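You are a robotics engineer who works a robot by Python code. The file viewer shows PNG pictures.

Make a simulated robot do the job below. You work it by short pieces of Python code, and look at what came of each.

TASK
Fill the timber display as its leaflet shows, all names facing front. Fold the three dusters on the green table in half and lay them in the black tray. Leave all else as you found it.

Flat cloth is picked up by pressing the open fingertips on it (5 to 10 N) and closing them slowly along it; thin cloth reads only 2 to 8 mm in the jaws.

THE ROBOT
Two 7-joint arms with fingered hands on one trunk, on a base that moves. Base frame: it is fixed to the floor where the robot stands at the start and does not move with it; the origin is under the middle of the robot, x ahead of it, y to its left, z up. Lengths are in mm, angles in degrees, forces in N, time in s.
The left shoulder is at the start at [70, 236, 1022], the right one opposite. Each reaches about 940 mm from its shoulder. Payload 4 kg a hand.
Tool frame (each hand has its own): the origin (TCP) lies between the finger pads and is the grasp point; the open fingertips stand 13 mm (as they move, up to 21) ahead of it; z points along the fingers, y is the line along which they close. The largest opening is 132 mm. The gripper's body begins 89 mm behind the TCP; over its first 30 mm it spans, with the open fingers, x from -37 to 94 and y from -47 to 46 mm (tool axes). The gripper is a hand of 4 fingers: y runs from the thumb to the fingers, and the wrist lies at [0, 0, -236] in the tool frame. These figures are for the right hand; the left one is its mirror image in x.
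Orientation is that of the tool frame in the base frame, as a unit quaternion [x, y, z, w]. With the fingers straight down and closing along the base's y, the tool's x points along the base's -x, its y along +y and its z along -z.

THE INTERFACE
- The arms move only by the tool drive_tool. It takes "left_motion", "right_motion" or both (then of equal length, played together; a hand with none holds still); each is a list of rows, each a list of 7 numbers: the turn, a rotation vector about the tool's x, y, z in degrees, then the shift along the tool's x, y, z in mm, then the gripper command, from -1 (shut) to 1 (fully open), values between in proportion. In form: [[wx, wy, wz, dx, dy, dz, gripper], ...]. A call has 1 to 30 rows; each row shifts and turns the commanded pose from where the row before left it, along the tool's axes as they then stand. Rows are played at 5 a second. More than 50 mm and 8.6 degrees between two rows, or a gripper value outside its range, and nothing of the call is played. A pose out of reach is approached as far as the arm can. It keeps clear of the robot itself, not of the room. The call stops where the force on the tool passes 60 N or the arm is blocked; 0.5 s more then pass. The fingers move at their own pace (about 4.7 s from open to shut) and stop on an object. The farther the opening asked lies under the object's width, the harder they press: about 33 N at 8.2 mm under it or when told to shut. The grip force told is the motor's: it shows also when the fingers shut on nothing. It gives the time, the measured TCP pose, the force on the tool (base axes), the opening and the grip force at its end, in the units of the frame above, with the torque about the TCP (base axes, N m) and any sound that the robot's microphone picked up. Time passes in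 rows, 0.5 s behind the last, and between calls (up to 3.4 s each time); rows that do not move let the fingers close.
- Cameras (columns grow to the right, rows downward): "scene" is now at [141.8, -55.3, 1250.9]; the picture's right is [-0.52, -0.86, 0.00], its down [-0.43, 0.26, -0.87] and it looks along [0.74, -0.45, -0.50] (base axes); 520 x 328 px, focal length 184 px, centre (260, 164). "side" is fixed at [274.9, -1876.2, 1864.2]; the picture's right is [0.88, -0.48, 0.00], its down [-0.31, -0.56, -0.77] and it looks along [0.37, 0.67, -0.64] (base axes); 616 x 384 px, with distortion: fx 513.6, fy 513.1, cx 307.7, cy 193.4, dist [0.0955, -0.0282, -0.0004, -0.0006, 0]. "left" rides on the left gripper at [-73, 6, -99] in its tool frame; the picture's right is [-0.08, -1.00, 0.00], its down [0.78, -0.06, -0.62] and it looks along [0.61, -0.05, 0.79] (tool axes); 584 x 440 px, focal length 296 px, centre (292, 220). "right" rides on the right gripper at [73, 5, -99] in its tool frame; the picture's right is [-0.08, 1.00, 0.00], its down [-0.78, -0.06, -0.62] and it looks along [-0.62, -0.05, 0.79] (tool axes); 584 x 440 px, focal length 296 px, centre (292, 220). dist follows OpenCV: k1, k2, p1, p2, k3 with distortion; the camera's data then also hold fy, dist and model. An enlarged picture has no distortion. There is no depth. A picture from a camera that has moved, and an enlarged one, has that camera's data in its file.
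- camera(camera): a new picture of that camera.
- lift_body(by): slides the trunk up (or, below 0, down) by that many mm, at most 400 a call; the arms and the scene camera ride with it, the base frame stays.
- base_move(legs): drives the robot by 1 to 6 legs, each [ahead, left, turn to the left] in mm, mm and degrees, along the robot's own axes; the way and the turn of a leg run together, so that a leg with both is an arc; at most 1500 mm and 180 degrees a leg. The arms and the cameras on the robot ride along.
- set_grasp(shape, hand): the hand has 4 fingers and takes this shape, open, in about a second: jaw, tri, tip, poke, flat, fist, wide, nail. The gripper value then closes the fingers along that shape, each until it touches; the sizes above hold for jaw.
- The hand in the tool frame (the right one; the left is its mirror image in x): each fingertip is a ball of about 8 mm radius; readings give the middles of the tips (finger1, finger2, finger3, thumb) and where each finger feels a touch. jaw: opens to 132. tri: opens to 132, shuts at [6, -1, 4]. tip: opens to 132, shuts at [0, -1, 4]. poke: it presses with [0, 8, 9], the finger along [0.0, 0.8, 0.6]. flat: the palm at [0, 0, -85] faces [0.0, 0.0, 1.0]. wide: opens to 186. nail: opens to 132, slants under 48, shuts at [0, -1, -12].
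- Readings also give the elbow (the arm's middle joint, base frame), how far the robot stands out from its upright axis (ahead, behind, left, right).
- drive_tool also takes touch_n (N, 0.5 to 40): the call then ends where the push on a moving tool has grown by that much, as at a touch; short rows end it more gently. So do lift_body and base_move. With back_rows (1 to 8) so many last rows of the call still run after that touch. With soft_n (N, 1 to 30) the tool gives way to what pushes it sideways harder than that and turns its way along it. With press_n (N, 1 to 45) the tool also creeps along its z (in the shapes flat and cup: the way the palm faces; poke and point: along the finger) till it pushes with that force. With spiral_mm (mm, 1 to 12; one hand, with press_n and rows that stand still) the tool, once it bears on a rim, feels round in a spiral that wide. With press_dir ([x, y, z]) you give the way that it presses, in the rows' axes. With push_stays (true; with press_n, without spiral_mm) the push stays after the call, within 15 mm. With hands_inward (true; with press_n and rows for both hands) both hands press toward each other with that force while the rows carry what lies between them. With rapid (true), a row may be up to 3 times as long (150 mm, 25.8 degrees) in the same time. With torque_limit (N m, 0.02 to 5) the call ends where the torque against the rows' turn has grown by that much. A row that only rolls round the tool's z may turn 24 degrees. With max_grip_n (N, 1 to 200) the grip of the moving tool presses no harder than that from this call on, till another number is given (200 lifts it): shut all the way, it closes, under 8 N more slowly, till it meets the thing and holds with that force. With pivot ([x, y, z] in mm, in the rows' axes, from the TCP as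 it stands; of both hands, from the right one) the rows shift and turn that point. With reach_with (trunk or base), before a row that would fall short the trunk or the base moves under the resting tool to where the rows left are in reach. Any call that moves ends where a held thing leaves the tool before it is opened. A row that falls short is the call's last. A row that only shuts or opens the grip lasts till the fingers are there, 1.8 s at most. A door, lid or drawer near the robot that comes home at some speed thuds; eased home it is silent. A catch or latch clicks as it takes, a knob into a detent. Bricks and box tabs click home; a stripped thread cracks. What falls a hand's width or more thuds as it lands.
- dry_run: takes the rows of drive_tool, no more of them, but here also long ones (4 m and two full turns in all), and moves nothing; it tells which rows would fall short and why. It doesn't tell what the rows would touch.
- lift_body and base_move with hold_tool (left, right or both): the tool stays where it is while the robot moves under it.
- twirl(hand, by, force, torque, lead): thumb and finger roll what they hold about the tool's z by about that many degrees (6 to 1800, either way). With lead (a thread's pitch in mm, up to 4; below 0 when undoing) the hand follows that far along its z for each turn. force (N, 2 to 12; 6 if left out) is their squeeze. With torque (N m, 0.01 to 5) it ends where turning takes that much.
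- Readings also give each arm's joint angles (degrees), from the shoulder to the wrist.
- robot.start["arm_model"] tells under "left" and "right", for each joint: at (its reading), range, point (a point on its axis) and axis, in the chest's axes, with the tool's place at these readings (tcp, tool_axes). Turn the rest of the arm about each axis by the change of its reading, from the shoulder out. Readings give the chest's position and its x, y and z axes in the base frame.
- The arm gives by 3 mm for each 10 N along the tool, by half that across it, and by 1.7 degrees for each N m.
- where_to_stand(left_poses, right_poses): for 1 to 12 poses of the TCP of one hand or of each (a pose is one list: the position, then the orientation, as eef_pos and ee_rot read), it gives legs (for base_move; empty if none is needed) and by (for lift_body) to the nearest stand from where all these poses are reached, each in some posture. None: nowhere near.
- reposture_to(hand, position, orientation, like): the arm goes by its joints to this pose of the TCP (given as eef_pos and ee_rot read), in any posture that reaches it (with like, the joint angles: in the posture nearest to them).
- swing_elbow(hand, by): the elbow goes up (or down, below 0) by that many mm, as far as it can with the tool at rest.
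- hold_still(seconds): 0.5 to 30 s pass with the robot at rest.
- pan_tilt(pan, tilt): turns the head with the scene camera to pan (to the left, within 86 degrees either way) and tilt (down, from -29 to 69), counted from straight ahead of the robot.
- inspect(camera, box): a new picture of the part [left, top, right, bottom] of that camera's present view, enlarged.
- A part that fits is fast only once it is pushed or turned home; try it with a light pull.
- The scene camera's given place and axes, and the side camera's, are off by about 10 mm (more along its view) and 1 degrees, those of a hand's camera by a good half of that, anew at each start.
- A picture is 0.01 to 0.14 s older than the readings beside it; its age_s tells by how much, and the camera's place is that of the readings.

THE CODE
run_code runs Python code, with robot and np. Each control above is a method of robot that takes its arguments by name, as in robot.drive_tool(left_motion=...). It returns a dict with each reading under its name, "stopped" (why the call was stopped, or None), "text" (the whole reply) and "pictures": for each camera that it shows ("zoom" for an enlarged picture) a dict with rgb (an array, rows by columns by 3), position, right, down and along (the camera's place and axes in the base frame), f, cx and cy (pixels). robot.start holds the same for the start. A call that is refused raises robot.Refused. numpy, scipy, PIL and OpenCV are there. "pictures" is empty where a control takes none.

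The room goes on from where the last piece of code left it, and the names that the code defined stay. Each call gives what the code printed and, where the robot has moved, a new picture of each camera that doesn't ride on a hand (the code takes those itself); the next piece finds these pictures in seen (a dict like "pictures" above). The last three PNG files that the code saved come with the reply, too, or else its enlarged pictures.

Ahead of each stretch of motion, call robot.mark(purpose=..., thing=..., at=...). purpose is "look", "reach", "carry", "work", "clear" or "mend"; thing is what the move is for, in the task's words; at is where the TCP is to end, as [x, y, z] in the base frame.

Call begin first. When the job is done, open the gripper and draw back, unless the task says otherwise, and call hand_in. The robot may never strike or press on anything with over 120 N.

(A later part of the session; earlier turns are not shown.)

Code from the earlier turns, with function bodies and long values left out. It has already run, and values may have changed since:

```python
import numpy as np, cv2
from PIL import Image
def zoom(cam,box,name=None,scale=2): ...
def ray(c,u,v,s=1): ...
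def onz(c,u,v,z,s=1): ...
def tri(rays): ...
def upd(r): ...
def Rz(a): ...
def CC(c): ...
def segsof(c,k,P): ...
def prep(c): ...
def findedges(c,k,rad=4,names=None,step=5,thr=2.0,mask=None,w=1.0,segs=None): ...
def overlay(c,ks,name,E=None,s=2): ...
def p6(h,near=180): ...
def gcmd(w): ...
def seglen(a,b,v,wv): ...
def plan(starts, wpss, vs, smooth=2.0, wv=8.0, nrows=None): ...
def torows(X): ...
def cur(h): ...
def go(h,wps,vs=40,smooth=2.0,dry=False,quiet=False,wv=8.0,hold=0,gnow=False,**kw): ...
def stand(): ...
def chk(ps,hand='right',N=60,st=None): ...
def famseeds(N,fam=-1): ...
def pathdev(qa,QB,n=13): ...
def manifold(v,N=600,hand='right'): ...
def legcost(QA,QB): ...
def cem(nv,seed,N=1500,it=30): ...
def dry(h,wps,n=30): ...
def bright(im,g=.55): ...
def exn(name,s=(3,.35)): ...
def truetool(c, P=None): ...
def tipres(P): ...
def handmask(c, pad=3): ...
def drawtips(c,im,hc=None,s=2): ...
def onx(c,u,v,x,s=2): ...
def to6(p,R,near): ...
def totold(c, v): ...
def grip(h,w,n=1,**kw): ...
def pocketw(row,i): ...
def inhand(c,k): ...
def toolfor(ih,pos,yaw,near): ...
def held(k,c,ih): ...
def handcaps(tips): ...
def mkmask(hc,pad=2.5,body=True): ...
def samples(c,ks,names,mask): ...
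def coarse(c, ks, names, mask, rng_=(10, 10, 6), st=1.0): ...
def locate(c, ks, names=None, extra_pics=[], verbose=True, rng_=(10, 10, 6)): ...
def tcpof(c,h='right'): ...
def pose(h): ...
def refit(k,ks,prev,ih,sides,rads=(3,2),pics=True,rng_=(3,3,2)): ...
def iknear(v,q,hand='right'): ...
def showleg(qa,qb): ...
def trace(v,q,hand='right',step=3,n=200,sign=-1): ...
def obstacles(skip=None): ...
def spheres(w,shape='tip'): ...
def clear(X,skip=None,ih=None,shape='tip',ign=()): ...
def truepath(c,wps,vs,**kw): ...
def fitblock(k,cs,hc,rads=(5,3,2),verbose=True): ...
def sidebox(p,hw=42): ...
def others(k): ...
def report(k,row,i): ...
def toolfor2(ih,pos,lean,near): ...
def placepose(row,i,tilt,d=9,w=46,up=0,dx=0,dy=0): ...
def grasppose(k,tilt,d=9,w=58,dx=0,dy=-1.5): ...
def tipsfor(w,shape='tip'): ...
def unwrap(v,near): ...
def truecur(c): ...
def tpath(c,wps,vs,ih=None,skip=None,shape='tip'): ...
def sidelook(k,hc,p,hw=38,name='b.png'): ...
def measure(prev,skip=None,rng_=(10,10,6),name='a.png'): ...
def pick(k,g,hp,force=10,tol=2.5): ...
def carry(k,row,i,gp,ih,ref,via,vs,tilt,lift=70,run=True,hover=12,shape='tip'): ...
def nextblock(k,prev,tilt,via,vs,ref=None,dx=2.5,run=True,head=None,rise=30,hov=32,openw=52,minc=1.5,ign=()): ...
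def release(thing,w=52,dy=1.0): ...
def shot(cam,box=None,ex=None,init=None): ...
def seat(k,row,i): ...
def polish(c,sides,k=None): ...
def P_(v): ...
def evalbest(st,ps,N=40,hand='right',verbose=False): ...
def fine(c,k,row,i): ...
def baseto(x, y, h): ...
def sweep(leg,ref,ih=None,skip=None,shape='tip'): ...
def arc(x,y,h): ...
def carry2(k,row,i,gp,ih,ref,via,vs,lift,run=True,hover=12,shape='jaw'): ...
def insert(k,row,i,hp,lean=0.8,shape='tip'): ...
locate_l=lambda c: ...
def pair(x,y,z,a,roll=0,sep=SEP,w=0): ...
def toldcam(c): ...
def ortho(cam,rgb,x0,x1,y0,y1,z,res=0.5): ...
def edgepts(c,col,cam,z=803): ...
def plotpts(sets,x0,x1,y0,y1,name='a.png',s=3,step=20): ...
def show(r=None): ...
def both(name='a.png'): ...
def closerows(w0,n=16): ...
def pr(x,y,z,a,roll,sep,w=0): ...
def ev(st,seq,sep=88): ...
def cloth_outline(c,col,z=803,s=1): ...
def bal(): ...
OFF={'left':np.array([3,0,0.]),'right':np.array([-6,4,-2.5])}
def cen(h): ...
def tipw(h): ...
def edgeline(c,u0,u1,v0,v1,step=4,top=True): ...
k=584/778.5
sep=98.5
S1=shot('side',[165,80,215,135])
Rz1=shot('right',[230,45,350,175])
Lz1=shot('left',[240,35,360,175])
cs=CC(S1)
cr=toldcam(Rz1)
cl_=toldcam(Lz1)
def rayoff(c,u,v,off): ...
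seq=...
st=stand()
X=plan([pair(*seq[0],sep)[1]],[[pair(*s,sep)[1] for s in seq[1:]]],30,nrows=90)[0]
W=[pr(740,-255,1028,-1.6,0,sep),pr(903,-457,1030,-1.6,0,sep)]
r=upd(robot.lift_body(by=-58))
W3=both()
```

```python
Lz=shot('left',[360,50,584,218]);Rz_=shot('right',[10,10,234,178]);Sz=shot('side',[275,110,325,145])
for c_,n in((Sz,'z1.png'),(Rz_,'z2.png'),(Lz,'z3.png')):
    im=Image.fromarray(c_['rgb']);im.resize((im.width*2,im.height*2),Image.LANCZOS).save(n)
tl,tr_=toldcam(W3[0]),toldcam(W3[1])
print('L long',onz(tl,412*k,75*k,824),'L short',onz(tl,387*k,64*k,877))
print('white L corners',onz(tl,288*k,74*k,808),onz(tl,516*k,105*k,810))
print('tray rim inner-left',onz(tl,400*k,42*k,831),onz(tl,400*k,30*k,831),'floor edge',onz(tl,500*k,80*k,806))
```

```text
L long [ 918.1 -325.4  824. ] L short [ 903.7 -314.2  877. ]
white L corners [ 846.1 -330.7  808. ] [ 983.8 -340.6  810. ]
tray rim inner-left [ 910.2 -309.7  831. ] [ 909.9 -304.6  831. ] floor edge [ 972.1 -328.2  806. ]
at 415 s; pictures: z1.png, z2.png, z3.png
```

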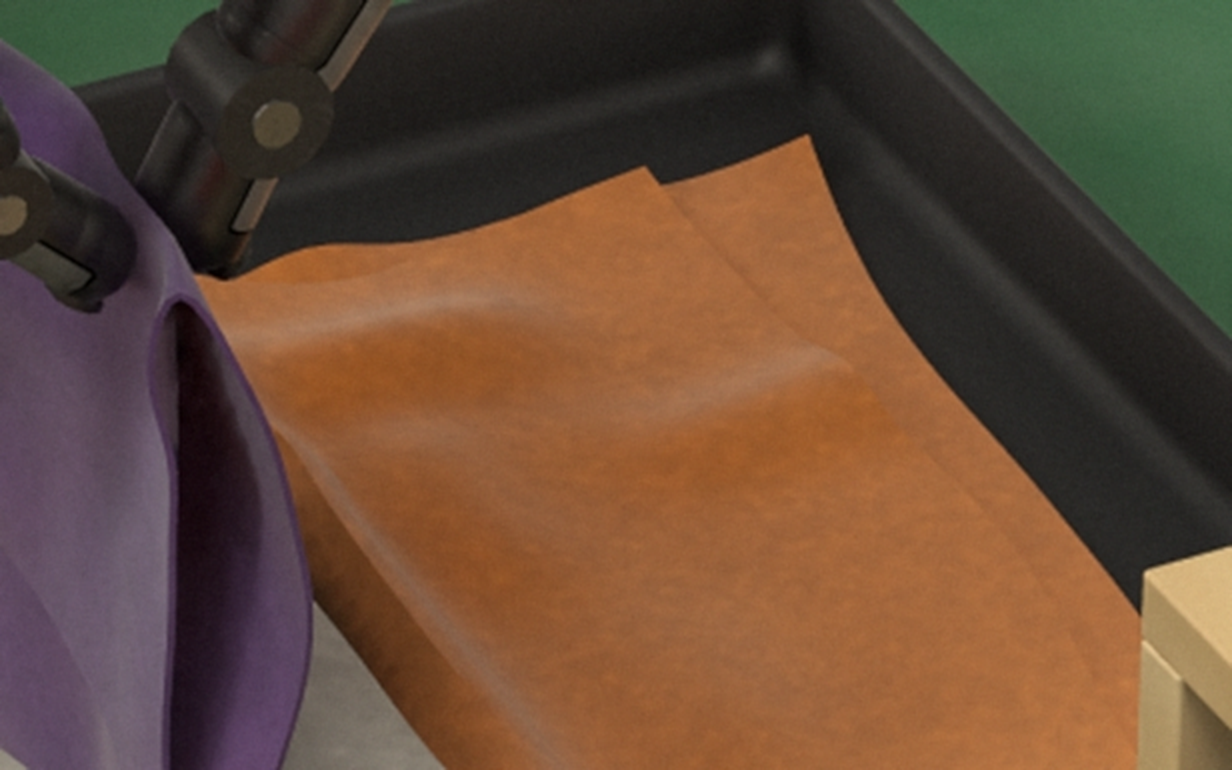

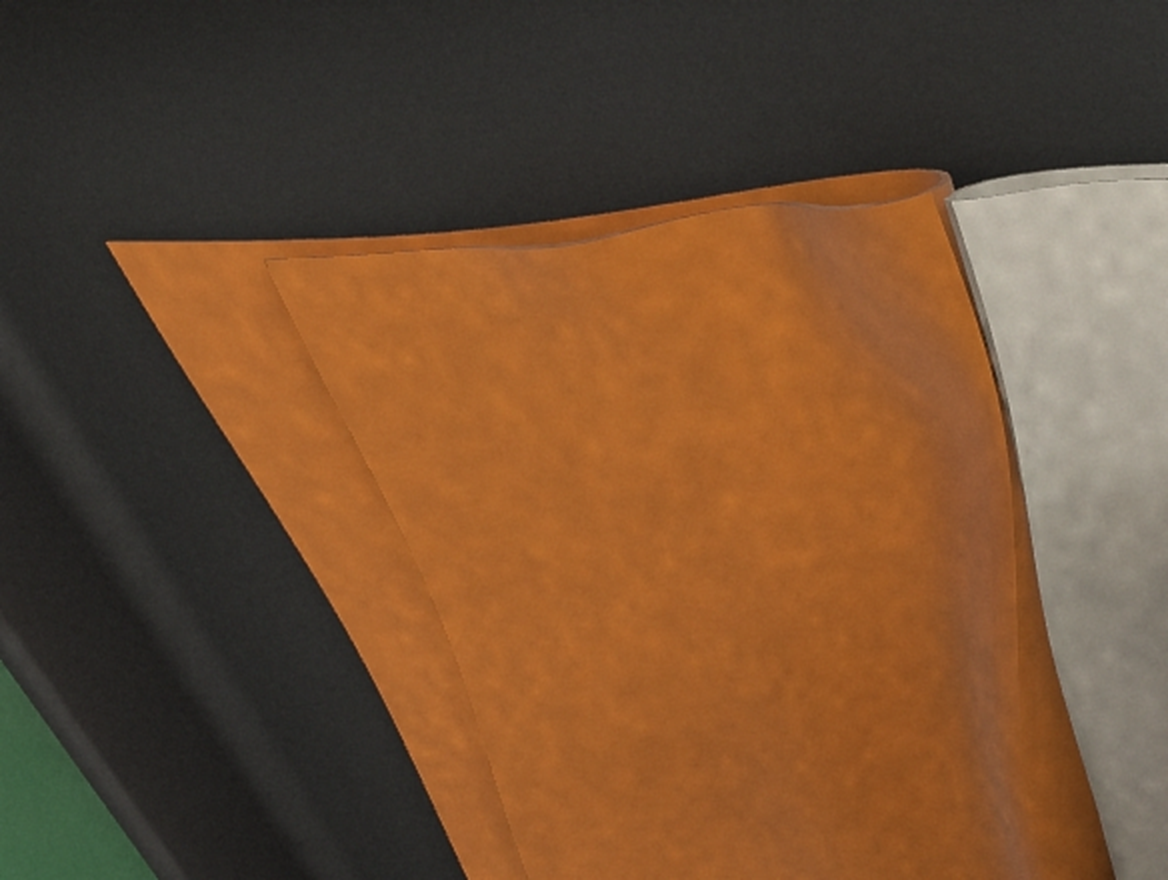

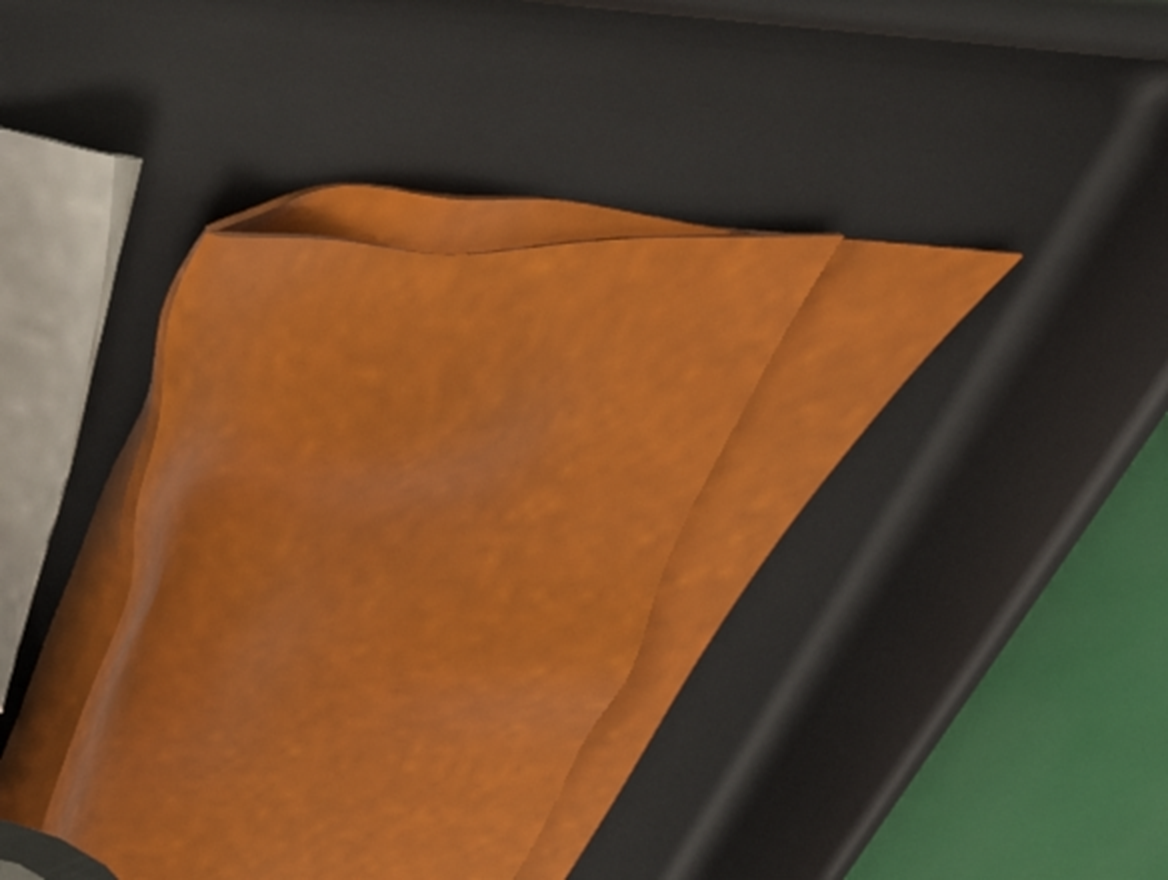

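```python
cL,cR,cS=toldcam(Lz),toldcam(Rz_),CC(Sz)
p1,p2=onz(cL,840,236,809,2),onz(cL,1020,255,807.5,2);print(p1,p2,np.linalg.norm(p1-p2))
p1,p2=onz(cR,266,262,806,2),onz(cR,107,242,804.5,2);print(p1,p2,np.linalg.norm(p1-p2))
p1,p2=onz(cS,646,167,809,2),onz(cS,808,135,807.5,2);print(p1,p2,np.linalg.norm(p1-p2))
print('fold L',onz(cL,207,230,815,2),'fold R',onz(cR,948,190,808,2))
print('orange crest mid',[onz(cS,480,670,z,2).round() for z in (815,825,835)],[onz(cL,75,800,z,2).round() for z in (815,825,835)],[onz(cR,990,700,z,2).round() for z in (815,825,835)])
```

```text
[1100.3 -347.8  809. ] [1132.6 -349.6  807.5] 32.361925070995106
[1072.  -599.4  806. ] [1095.4 -604.3  804.5] 23.942961363128802
[1099.7 -345.3  809. ] [1131.7 -347.2  807.5] 32.06597044550246
fold L [ 995.3 -350.3  815. ] fold R [ 965.7 -598.2  808. ]
orange crest mid [array([ 996., -481.,  815.]), array([ 989., -494.,  825.]), array([ 982., -507.,  835.])] [array([ 998., -458.,  815.]), array([ 994., -452.,  825.]), array([ 990., -445.,  835.])] [array([ 980., -523.,  815.]), array([ 977., -527.,  825.]), array([ 973., -531.,  835.])]
at 415 s; pictures: none, as the robot has not moved
```

```python
def pr2(x,y,z,a,roll,w=0,dl=4):
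    L,R=pr(x,y,z,a,roll,sep,w);L[2]+=dl;return L,R
seq=[(850,-467,968,-1.0,0),(852,-467,948,-1.0,0),(857,-468,926,-1.0,0)]
rest=[(860,-470,905,-1,0),(905,-473,875,-0.5,0),(950,-474,845,0,0),(965,-474,850,0,0),(950,-470,920,0,0)]
X=plan([pair(*seq[0],sep)[1]],[[pair(*s,sep)[1] for s in seq[1:]+rest]],30,nrows=90)[0];print(clear(X,shape='tip'))
W=[pr2(*s) for s in seq+rest]
Xs=go(['left','right'],[[w[0] for w in W],[w[1] for w in W]],15,dry=True)
W=W[:3]
r=go(['left','right'],[[w[0] for w in W],[w[1] for w in W]],[12,7,7],smooth=2,hold=1)
show(r);W3=both();z=zoom('side',[220,80,320,175],'b.png')
```

```text
[]
24 rows; every row is in reach
left fingertips at the last pose, as now bent (base frame): [[874.0, -347.0, 921.0], [944.0, -370.0, 917.0], [876.0, -393.0, 920.0], [962.0, -370.0, 919.0]]
right fingertips at the last pose, as now bent (base frame): [[859.0, -587.0, 916.0], [936.0, -564.0, 912.0], [866.0, -541.0, 913.0], [953.0, -564.0, 914.0]]
left t 417.4 rows 14 stop: None | at [ 861.5 -369.4  930.6  268.9   -0.1    0.2] err [-0.2  0.1  0.6 -0.1 -0.1  0.2] F [0.2, 0.1, 0.1] w 0.0 gf 6.9 q [  86.    8. -112.   98.  -68.   -7.    3.]
right t 417.4 rows 14 stop: None | at [ 848.6 -562.6  923.7  269.     0.     0.1] err [-0.7 -0.1  0.2  0.   0.   0.1] F [-0.4, -0.1, 0.0] w 0.0 gf 7.2 q [  93.   37. -124.  111.  -59.   -9.  -24.]
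left t 417.4 [ 861.5 -369.4  930.6  268.9   -0.1    0.2    0. ] F [0.2, 0.1, 0.1] M [-0.03, 0.03, 0.0] w 0.0 gf 6.9 tips [[-22.8, 80.5, 3.0], [0.0, 9.0, 7.5], [22.4, 78.1, 3.9], [0.5, -7.7, 5.4]] q [  86.    8. -112.   98.  -68.   -7.    3.]
right t 417.4 [ 848.6 -562.6  923.7  269.     0.     0.1    0. ] F [-0.4, -0.1, 0.0] M [0.03, -0.07, 0.01] w 0.0 gf 7.2 tips [[22.8, 84.8, 0.5], [-0.3, 8.0, 5.1], [-24.0, 77.9, 4.0], [0.8, -8.9, 4.4]] q [  93.   37. -124.  111.  -59.   -9.  -24.]
stopped None []
at 418 s; pictures: scene, side, a.png, b.png
```

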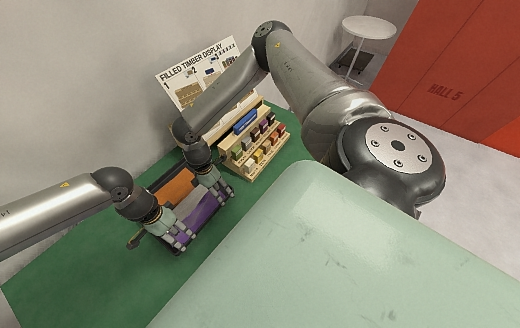

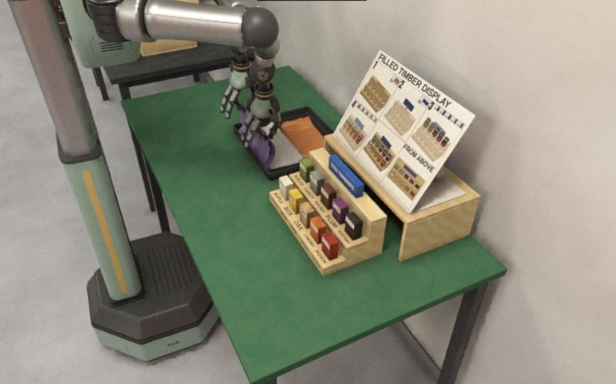

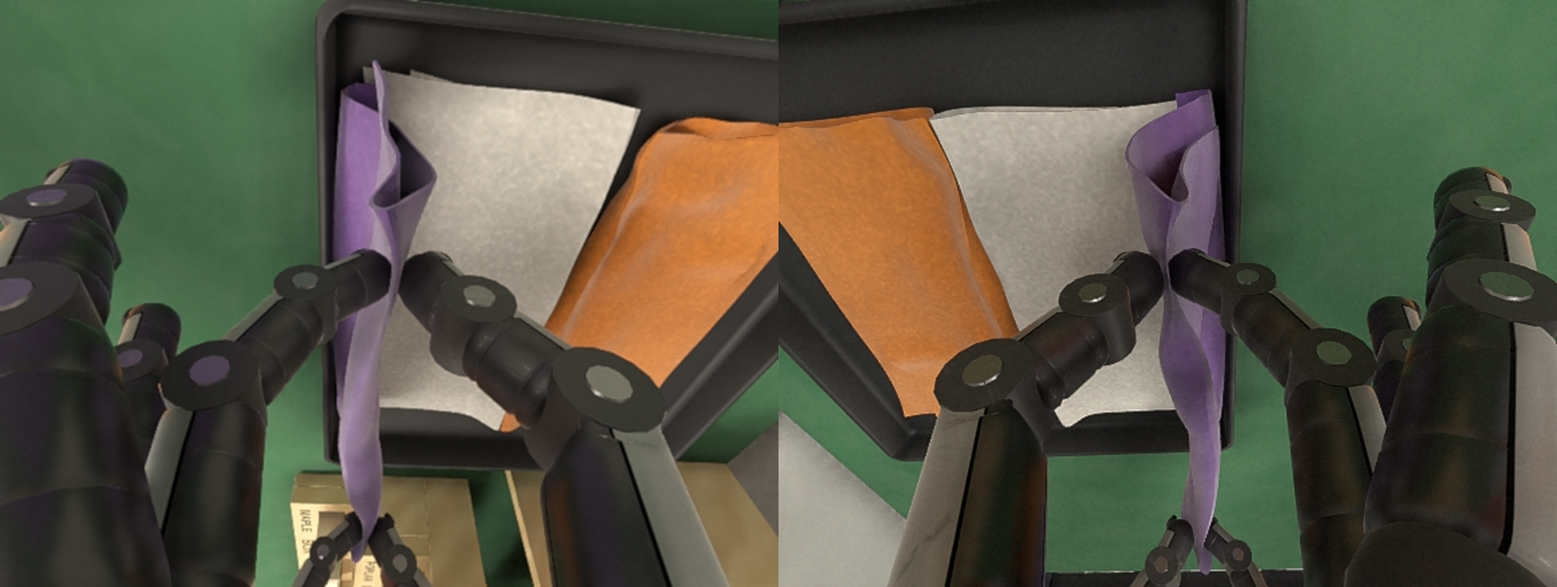

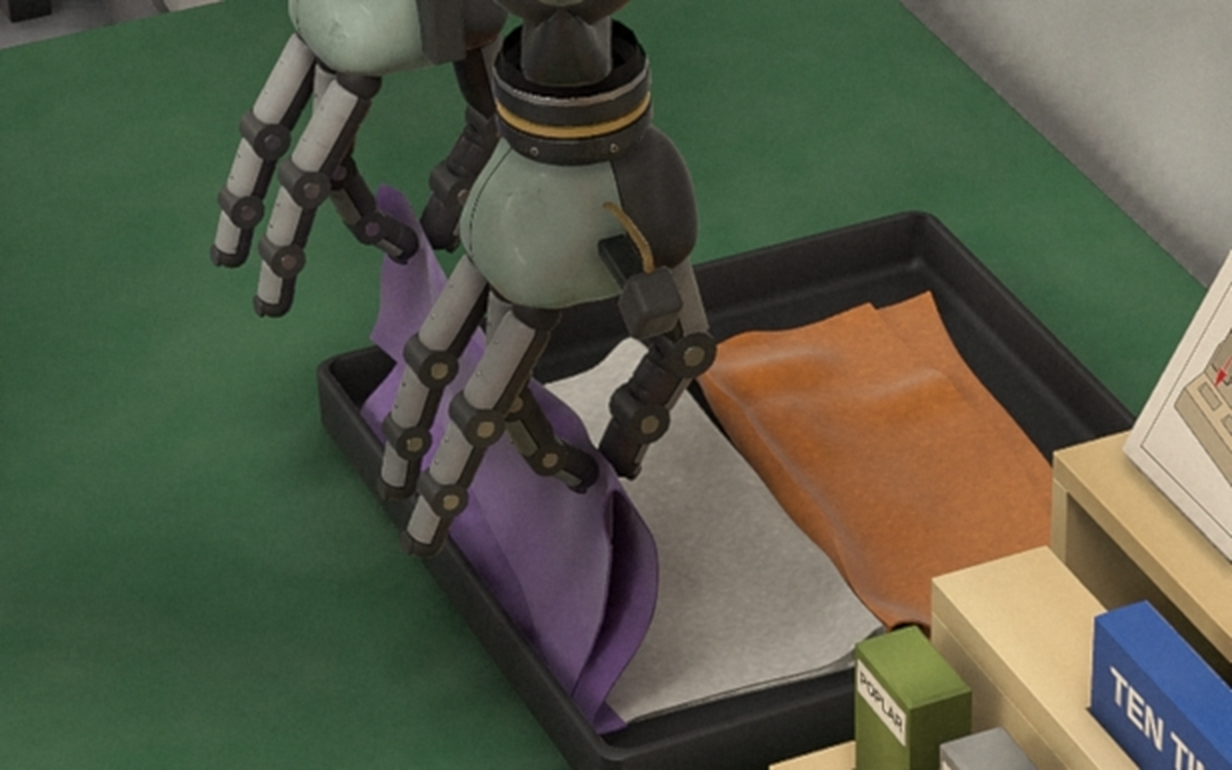

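```python
def zz(cam,box,n):
    c_=shot(cam,box);im=Image.fromarray(c_['rgb']);im.resize((im.width*2,im.height*2),Image.LANCZOS).save(n);return c_
Lz=zz('left',[205,30,365,170],'z1.png');Rz_=zz('right',[230,50,390,170],'z2.png');Sz=zz('side',[235,118,295,175],'z3.png')
```

```text
at 418 s; pictures: z1.png, z2.png, z3.png
```

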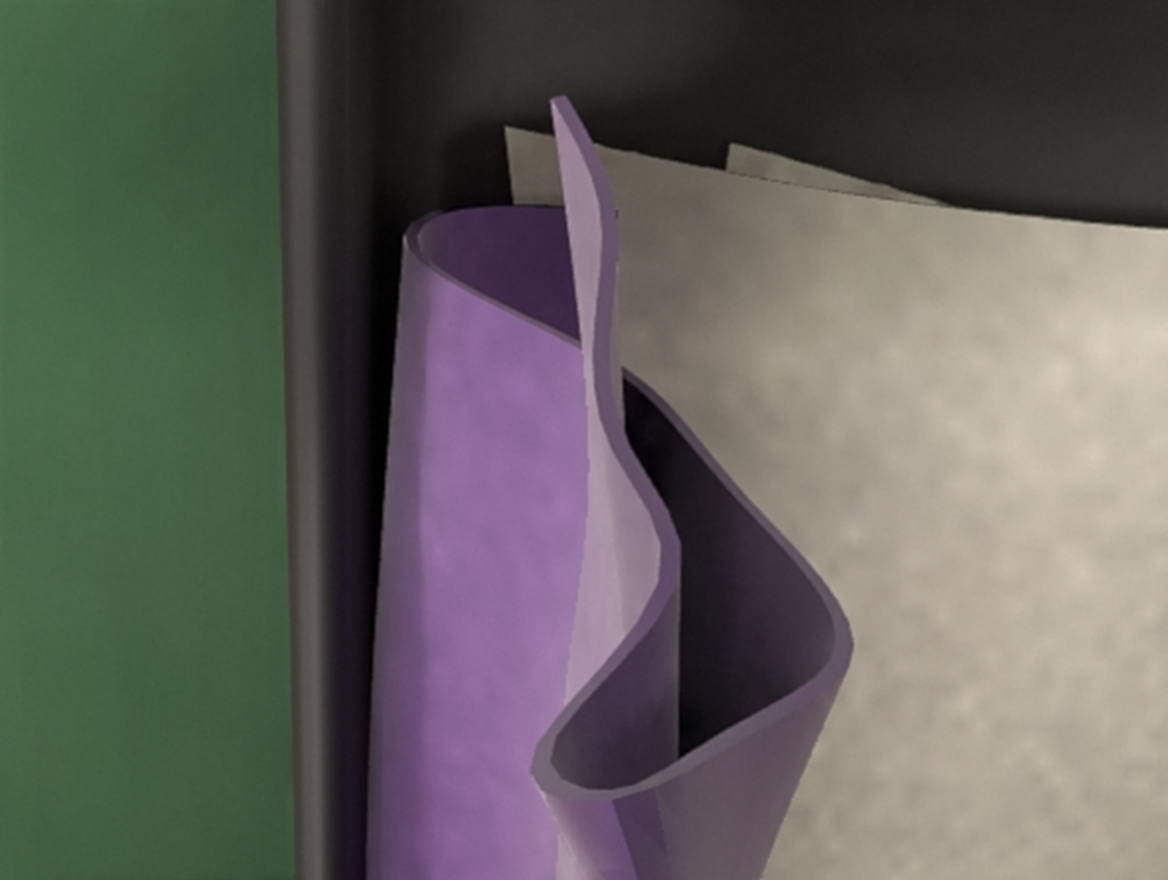

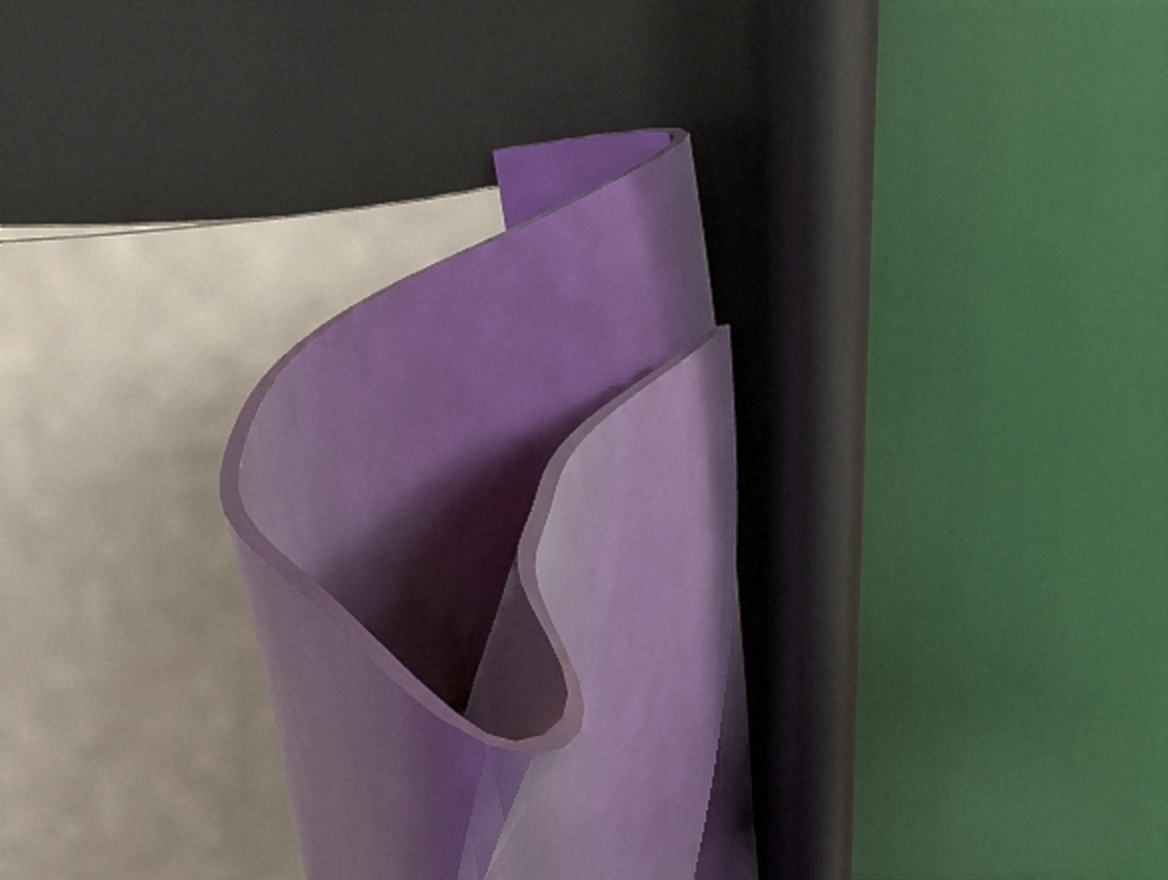

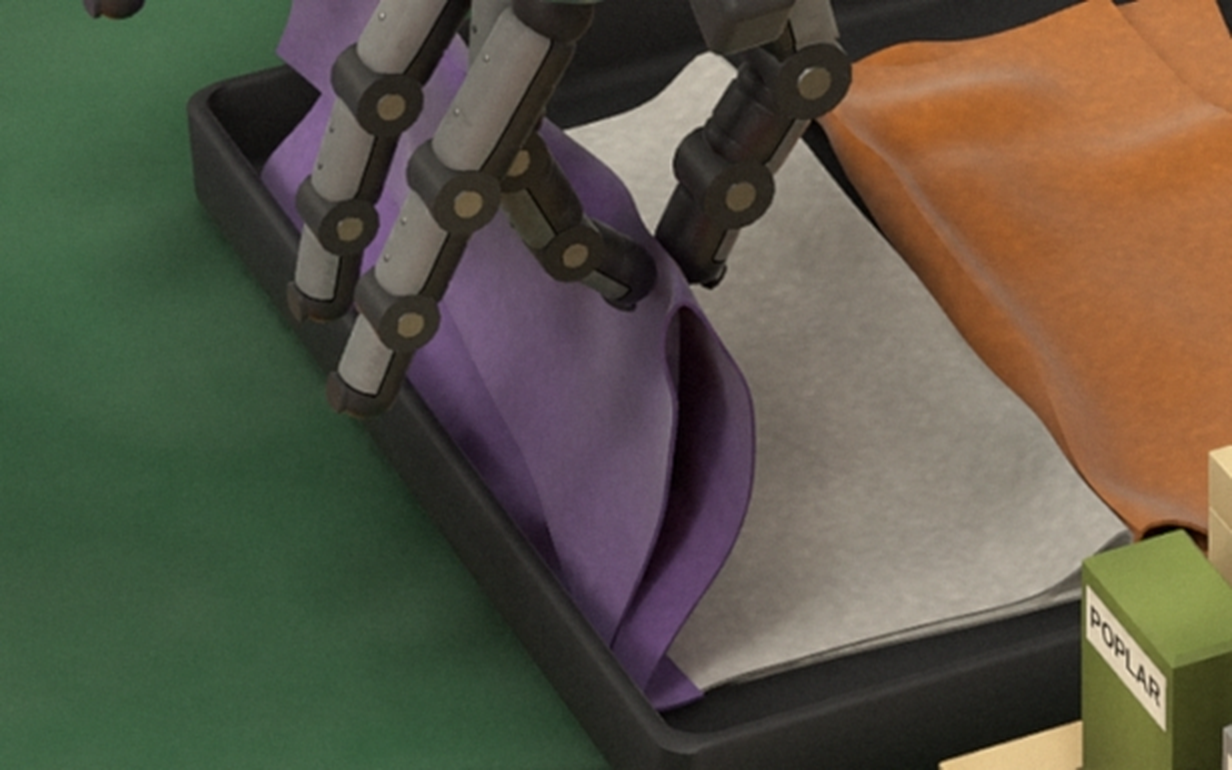

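```python
robot.mark(purpose='mend',thing='purple duster',at=[float(x) for x in pr2(846,-472,963,-1,0)[1][:3]])
W=[pr2(850,-470,950,-1.0,0,dl=12),pr2(846,-472,963,-1.0,0,dl=15)]
r=go(['left','right'],[[w[0] for w in W],[w[1] for w in W]],[14,10],smooth=1.5,hold=1)
show(r);W3=both();Sz=zz('side',[225,100,305,175],'z3.png')
```

```text
left t 419.3 rows 7 stop: None | at [ 850.7 -374.2  977.4  269.2    0.2    0. ] err [-0.  -0.7 -0.6  0.2  0.2  0. ] F [0.3, 0.3, 0.2] w 0.0 gf 6.7 q [  90.    9. -108.  103.  -72.   -4.    8.]
right t 419.3 rows 7 stop: None | at [ 838.7 -566.5  960.3  269.    -0.1    0.1] err [ 0.4 -0.  -0.2 -0.  -0.1  0.1] F [-0.1, -0.2, -0.3] w 0.0 gf 6.8 q [  97.   40. -122.  116.  -63.   -7.  -21.]
left t 419.3 [ 850.4 -374.2  977.3  269.2    0.2    0.     0. ] F [0.3, 0.3, 0.2] M [-0.04, 0.04, -0.01] w 0.0 gf 6.7 tips [[-22.8, 80.5, 3.0], [0.0, 9.0, 7.5], [22.4, 78.1, 3.9], [0.5, -7.7, 5.4]] q [  90.    9. -108.  103.  -72.   -4.    8.]
right t 419.3 [ 838.6 -566.6  960.2  269.    -0.1    0.1    0. ] F [-0.1, -0.2, -0.3] M [0.04, -0.02, 0.0] w 0.0 gf 6.8 tips [[22.8, 84.8, 0.5], [-0.3, 8.0, 5.1], [-24.0, 77.9, 4.0], [0.8, -8.9, 4.4]] q [  97.   40. -122.  116.  -63.   -7.  -21.]
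stopped None []
at 420 s; pictures: scene, side, a.png, z3.png
```

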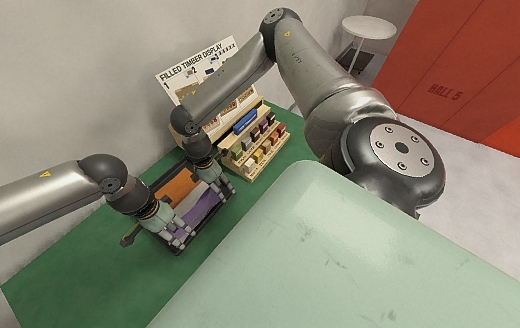

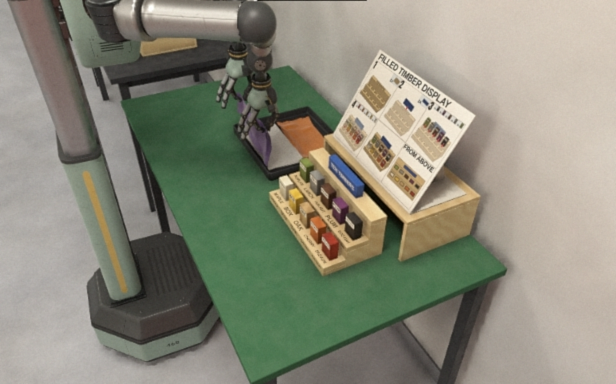

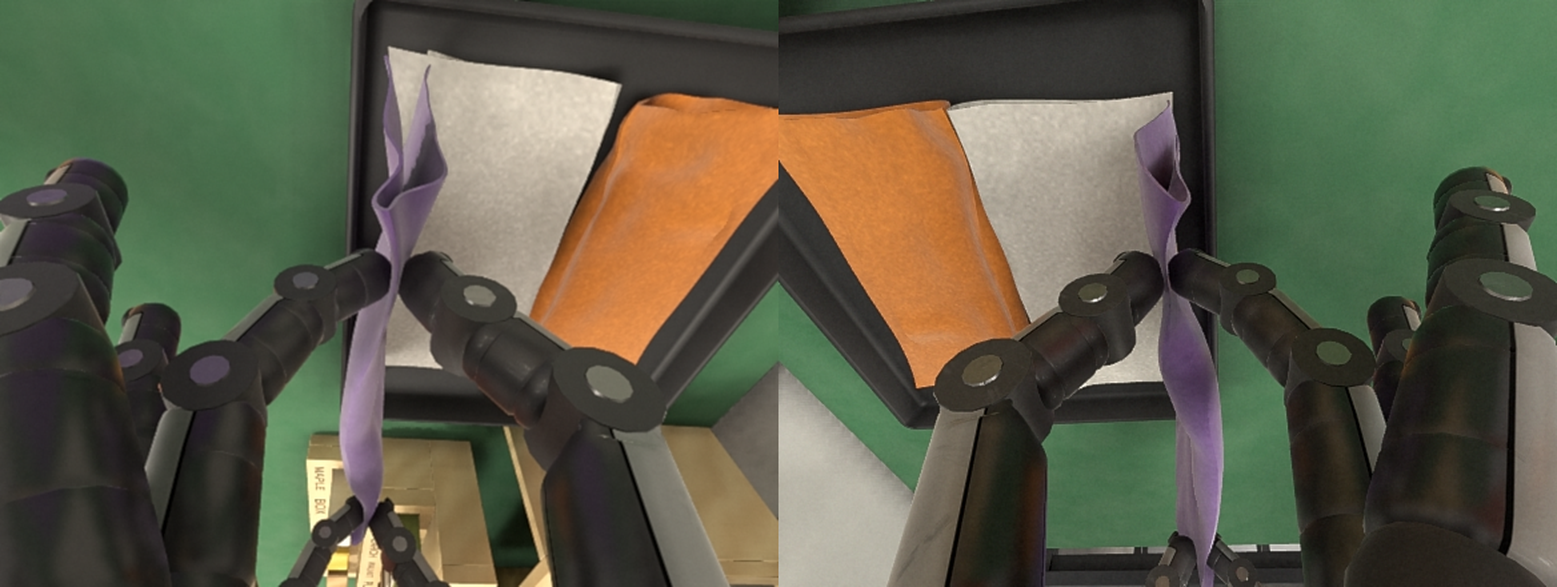

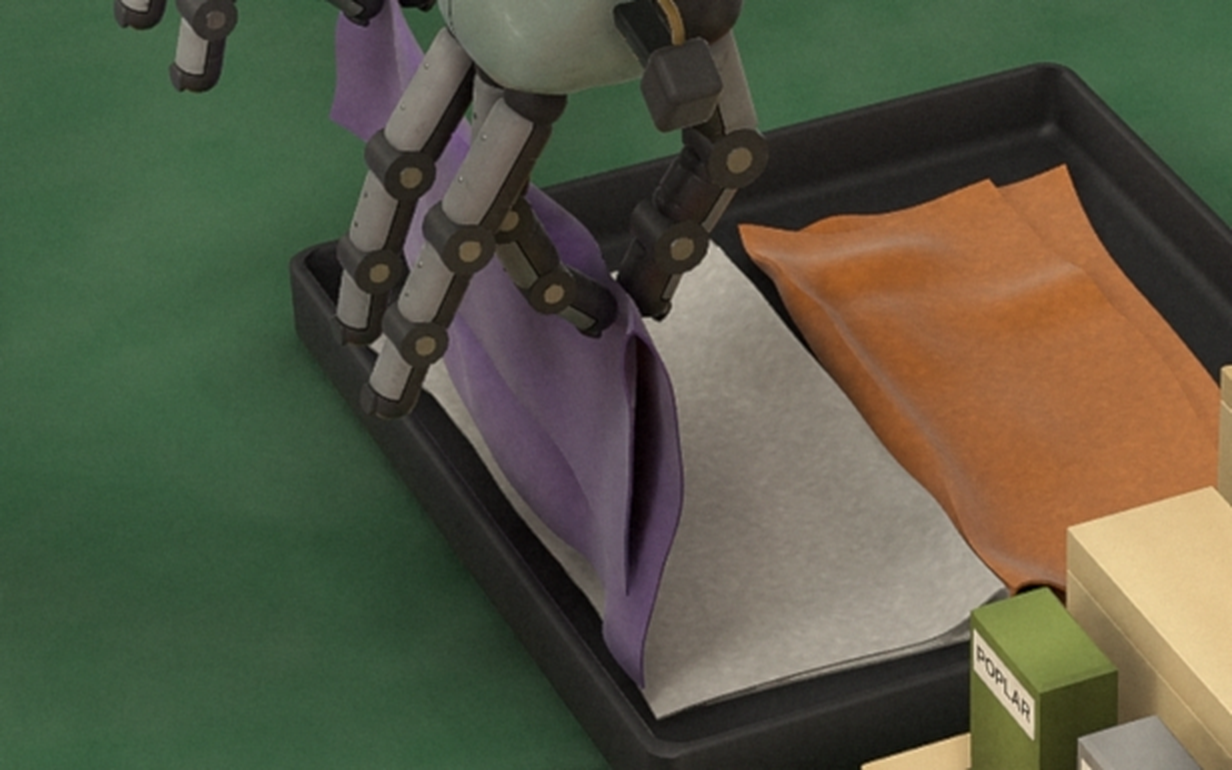

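```python
Lz=zz('left',[235,20,395,160],'z1.png');Rz_=zz('right',[215,50,375,170],'z2.png')
tl,tr_=toldcam(W3[0]),toldcam(W3[1]);cS=CC(Sz)
print('L long',onz(tl,430*k,66*k,826)-OFF['left'],'L short',onz(tl,385*k,54*k,878)-OFF['left'])
o,d=ray(tr_,(1168-778.5)*k,102*k)
print('R long',tri([ray(cS,643,688,2),(o-OFF['right'],d)]))
print('bottom edge',[onz(cS,u,v,825,2).round() for u,v in[(643,688),(604,640),(600,590),(545,520),(490,450),(450,385)]])
print('L short side',tri([ray(cS,332,120,2),(ray(tl,385*k,54*k)[0]-OFF['left'],ray(tl,385*k,54*k)[1])]))
```

```text
L long [ 867. -336.  826.] L short [ 842.2 -326.5  878. ]
R long (array([ 840.2, -591.9,  821.4]), [2.6, 2.6])
bottom edge [array([ 836., -595.,  825.]), array([ 836., -565.,  825.]), array([ 847., -538.,  825.]), array([ 848., -492.,  825.]), array([ 848., -444.,  825.]), array([ 852., -400.,  825.])]
L short side (array([ 843.4, -325.1,  895.9]), [1.4, 1.4])
at 420 s; pictures: z1.png, z2.png
```

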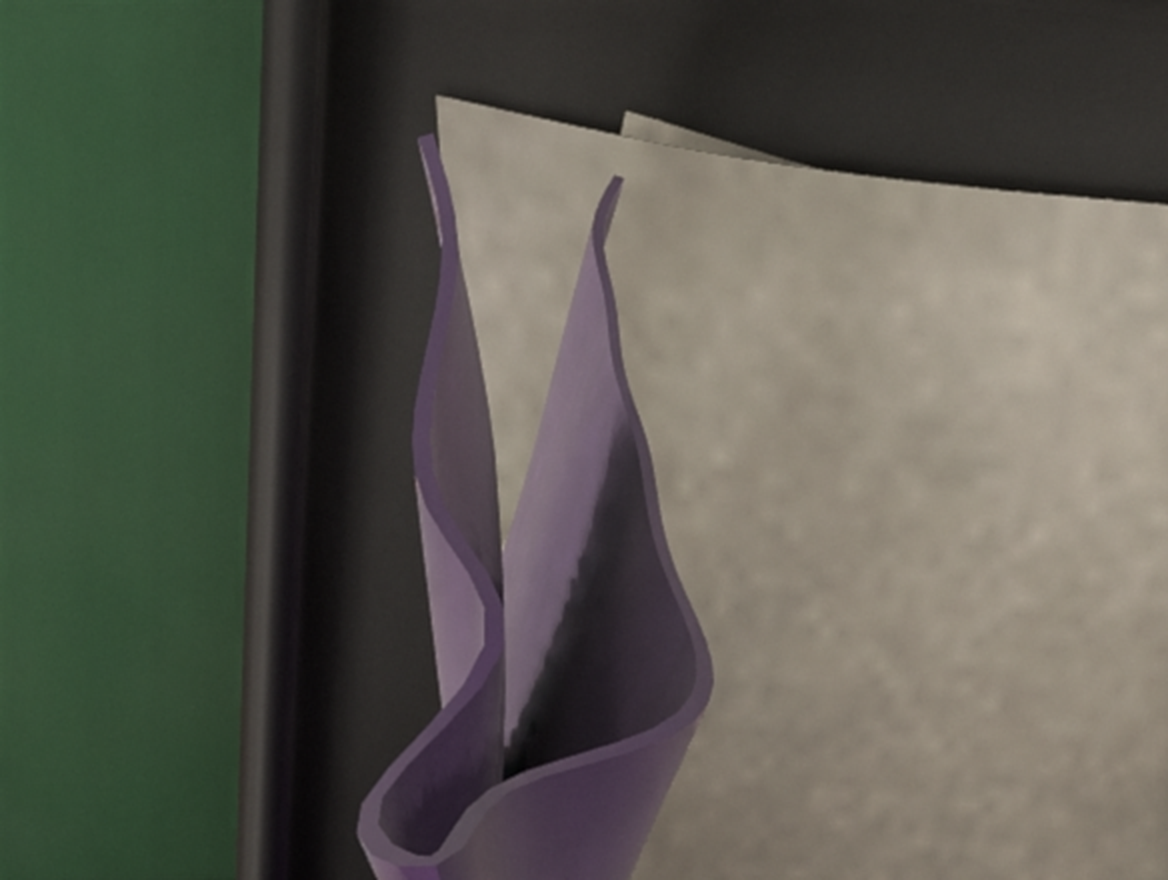

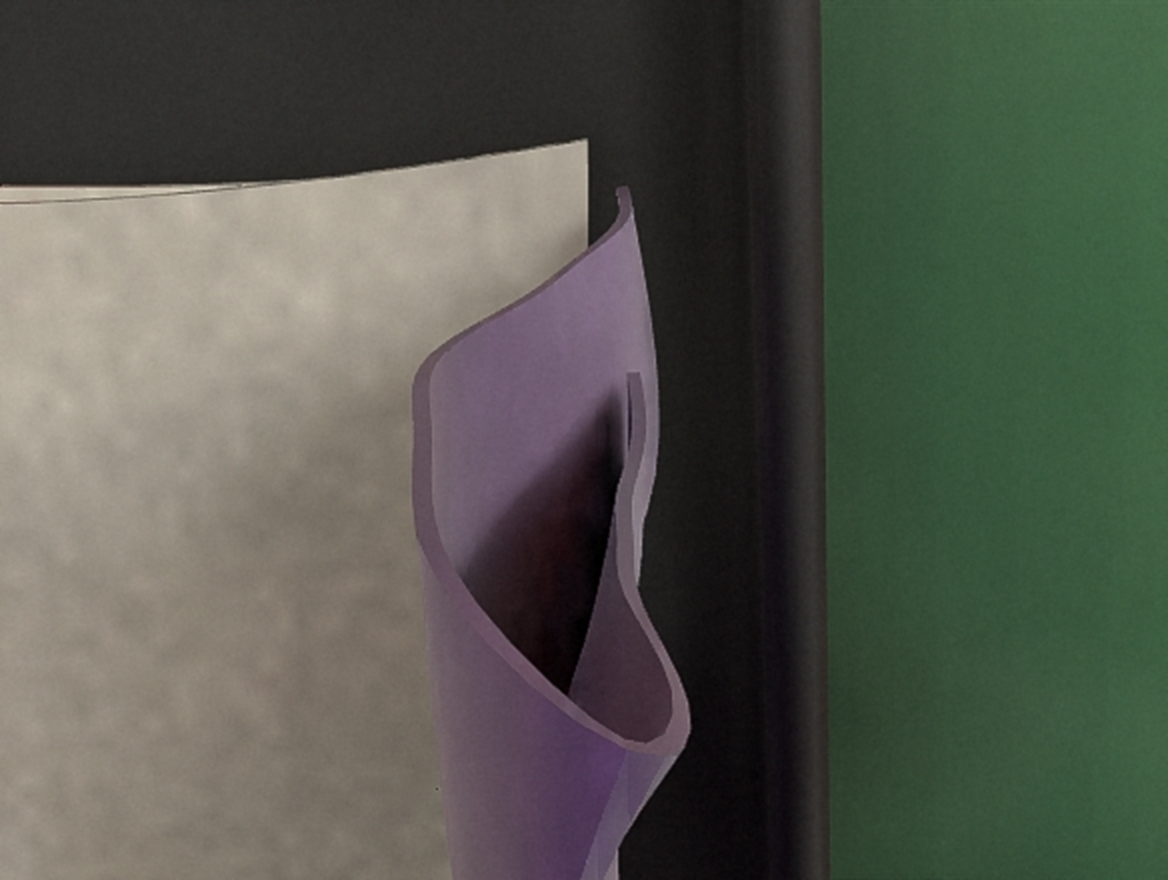

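```python
robot.mark(purpose='carry',thing='purple duster',at=[float(x) for x in pr2(945,-472,836,-1,0)[1][:3]])
def lr(L,R,roll=0,w=0,head=269.):
    return np.r_[np.array(L,float)+OFF['left'],head,0,roll,w],np.r_[np.array(R,float)+OFF['right'],head,0,roll,w]
W=[lr((834,-374,974),(845,-570.5,961)),lr((837,-374,964),(847,-570.5,951)),lr((858,-374,958),(860,-570.5,945)),lr((878,-374,946),(873,-570.5,935))]
r=go(['left','right'],[[w[0] for w in W],[w[1] for w in W]],[8,5,7,8],smooth=1.2,hold=1)
show(r);W3=both();Sz=zz('side',[225,100,305,175],'z3.png')
```

```text
left t 423.5 rows 13 stop: None | at [ 881.4 -373.7  946.   269.2   -0.1    0.1] err [ 0.4  0.3  0.   0.2 -0.1  0.1] F [0.0, 0.0, 0.1] w 0.0 gf 6.7 q [  88.    8. -112.   95.  -68.   -4.    2.]
right t 423.5 rows 13 stop: None | at [ 866.8 -566.   932.6  269.     0.1    0. ] err [-0.2  0.5  0.1 -0.   0.1  0. ] F [-0.3, -0.1, 0.0] w 0.0 gf 7.2 q [  94.   37. -122.  108.  -60.   -6.  -26.]
left t 423.5 [ 881.5 -373.8  946.1  269.2   -0.1    0.2    0. ] F [0.0, 0.0, 0.1] M [0.0, -0.01, 0.0] w 0.0 gf 6.7 tips [[-22.8, 80.5, 3.0], [0.0, 9.0, 7.5], [22.4, 78.1, 3.9], [0.5, -7.7, 5.4]] q [  88.    8. -112.   95.  -68.   -4.    2.]
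right t 423.5 [ 866.7 -566.   932.6  269.     0.1    0.     0. ] F [-0.3, -0.1, 0.0] M [0.03, -0.06, 0.0] w 0.0 gf 7.2 tips [[22.8, 84.8, 0.5], [-0.3, 8.0, 5.1], [-24.0, 77.9, 4.0], [0.8, -8.9, 4.4]] q [  94.   37. -122.  108.  -60.   -6.  -26.]
stopped None []
at 425 s; pictures: scene, side, a.png, z3.png
```

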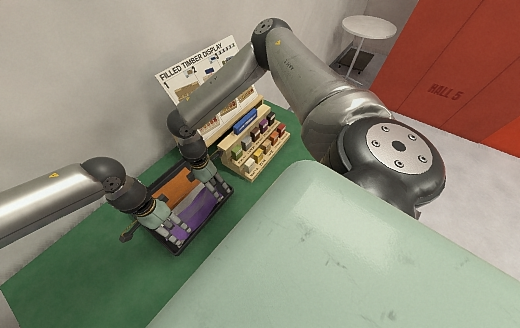

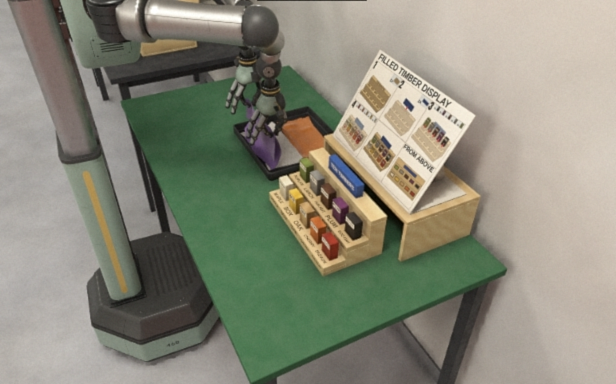

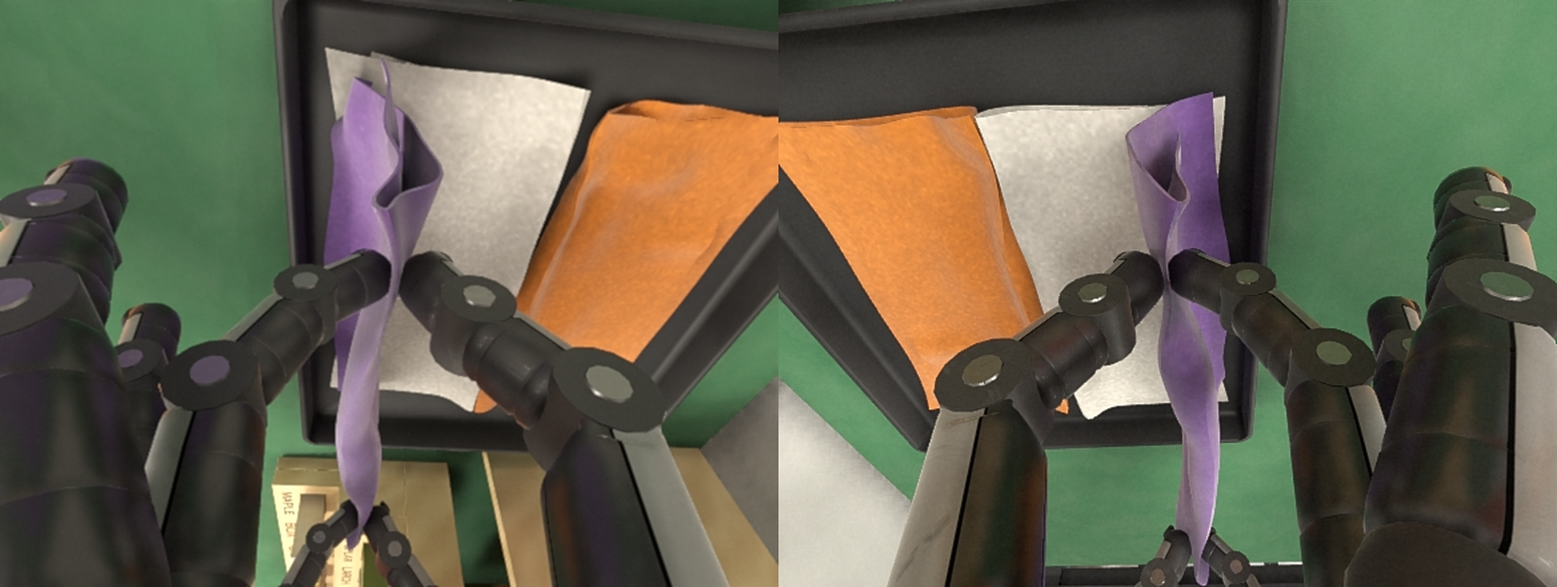

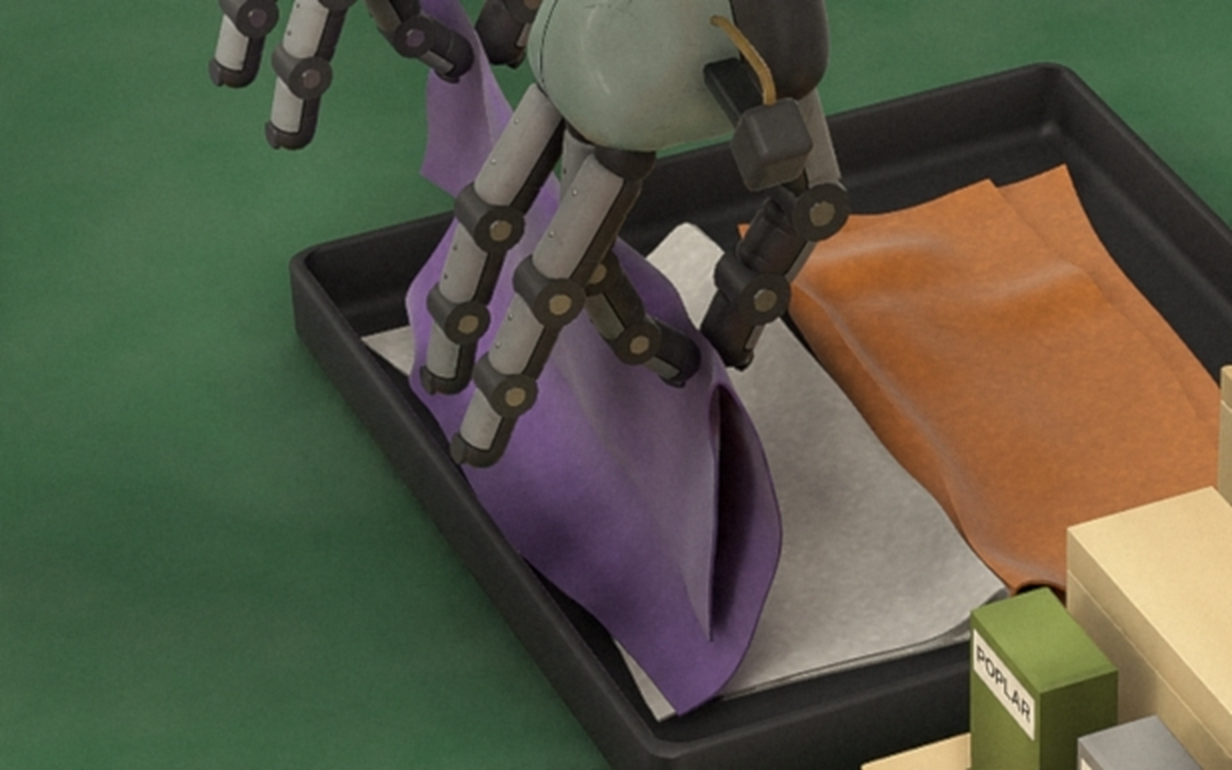

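```python
Lz=zz('left',[220,35,340,150],'z1.png');Sz=zz('side',[235,105,270,140],'z2.png');Cz=zz('scene',[140,170,240,260],'z3.png')
```

```text
at 425 s; pictures: z1.png, z2.png, z3.png
```

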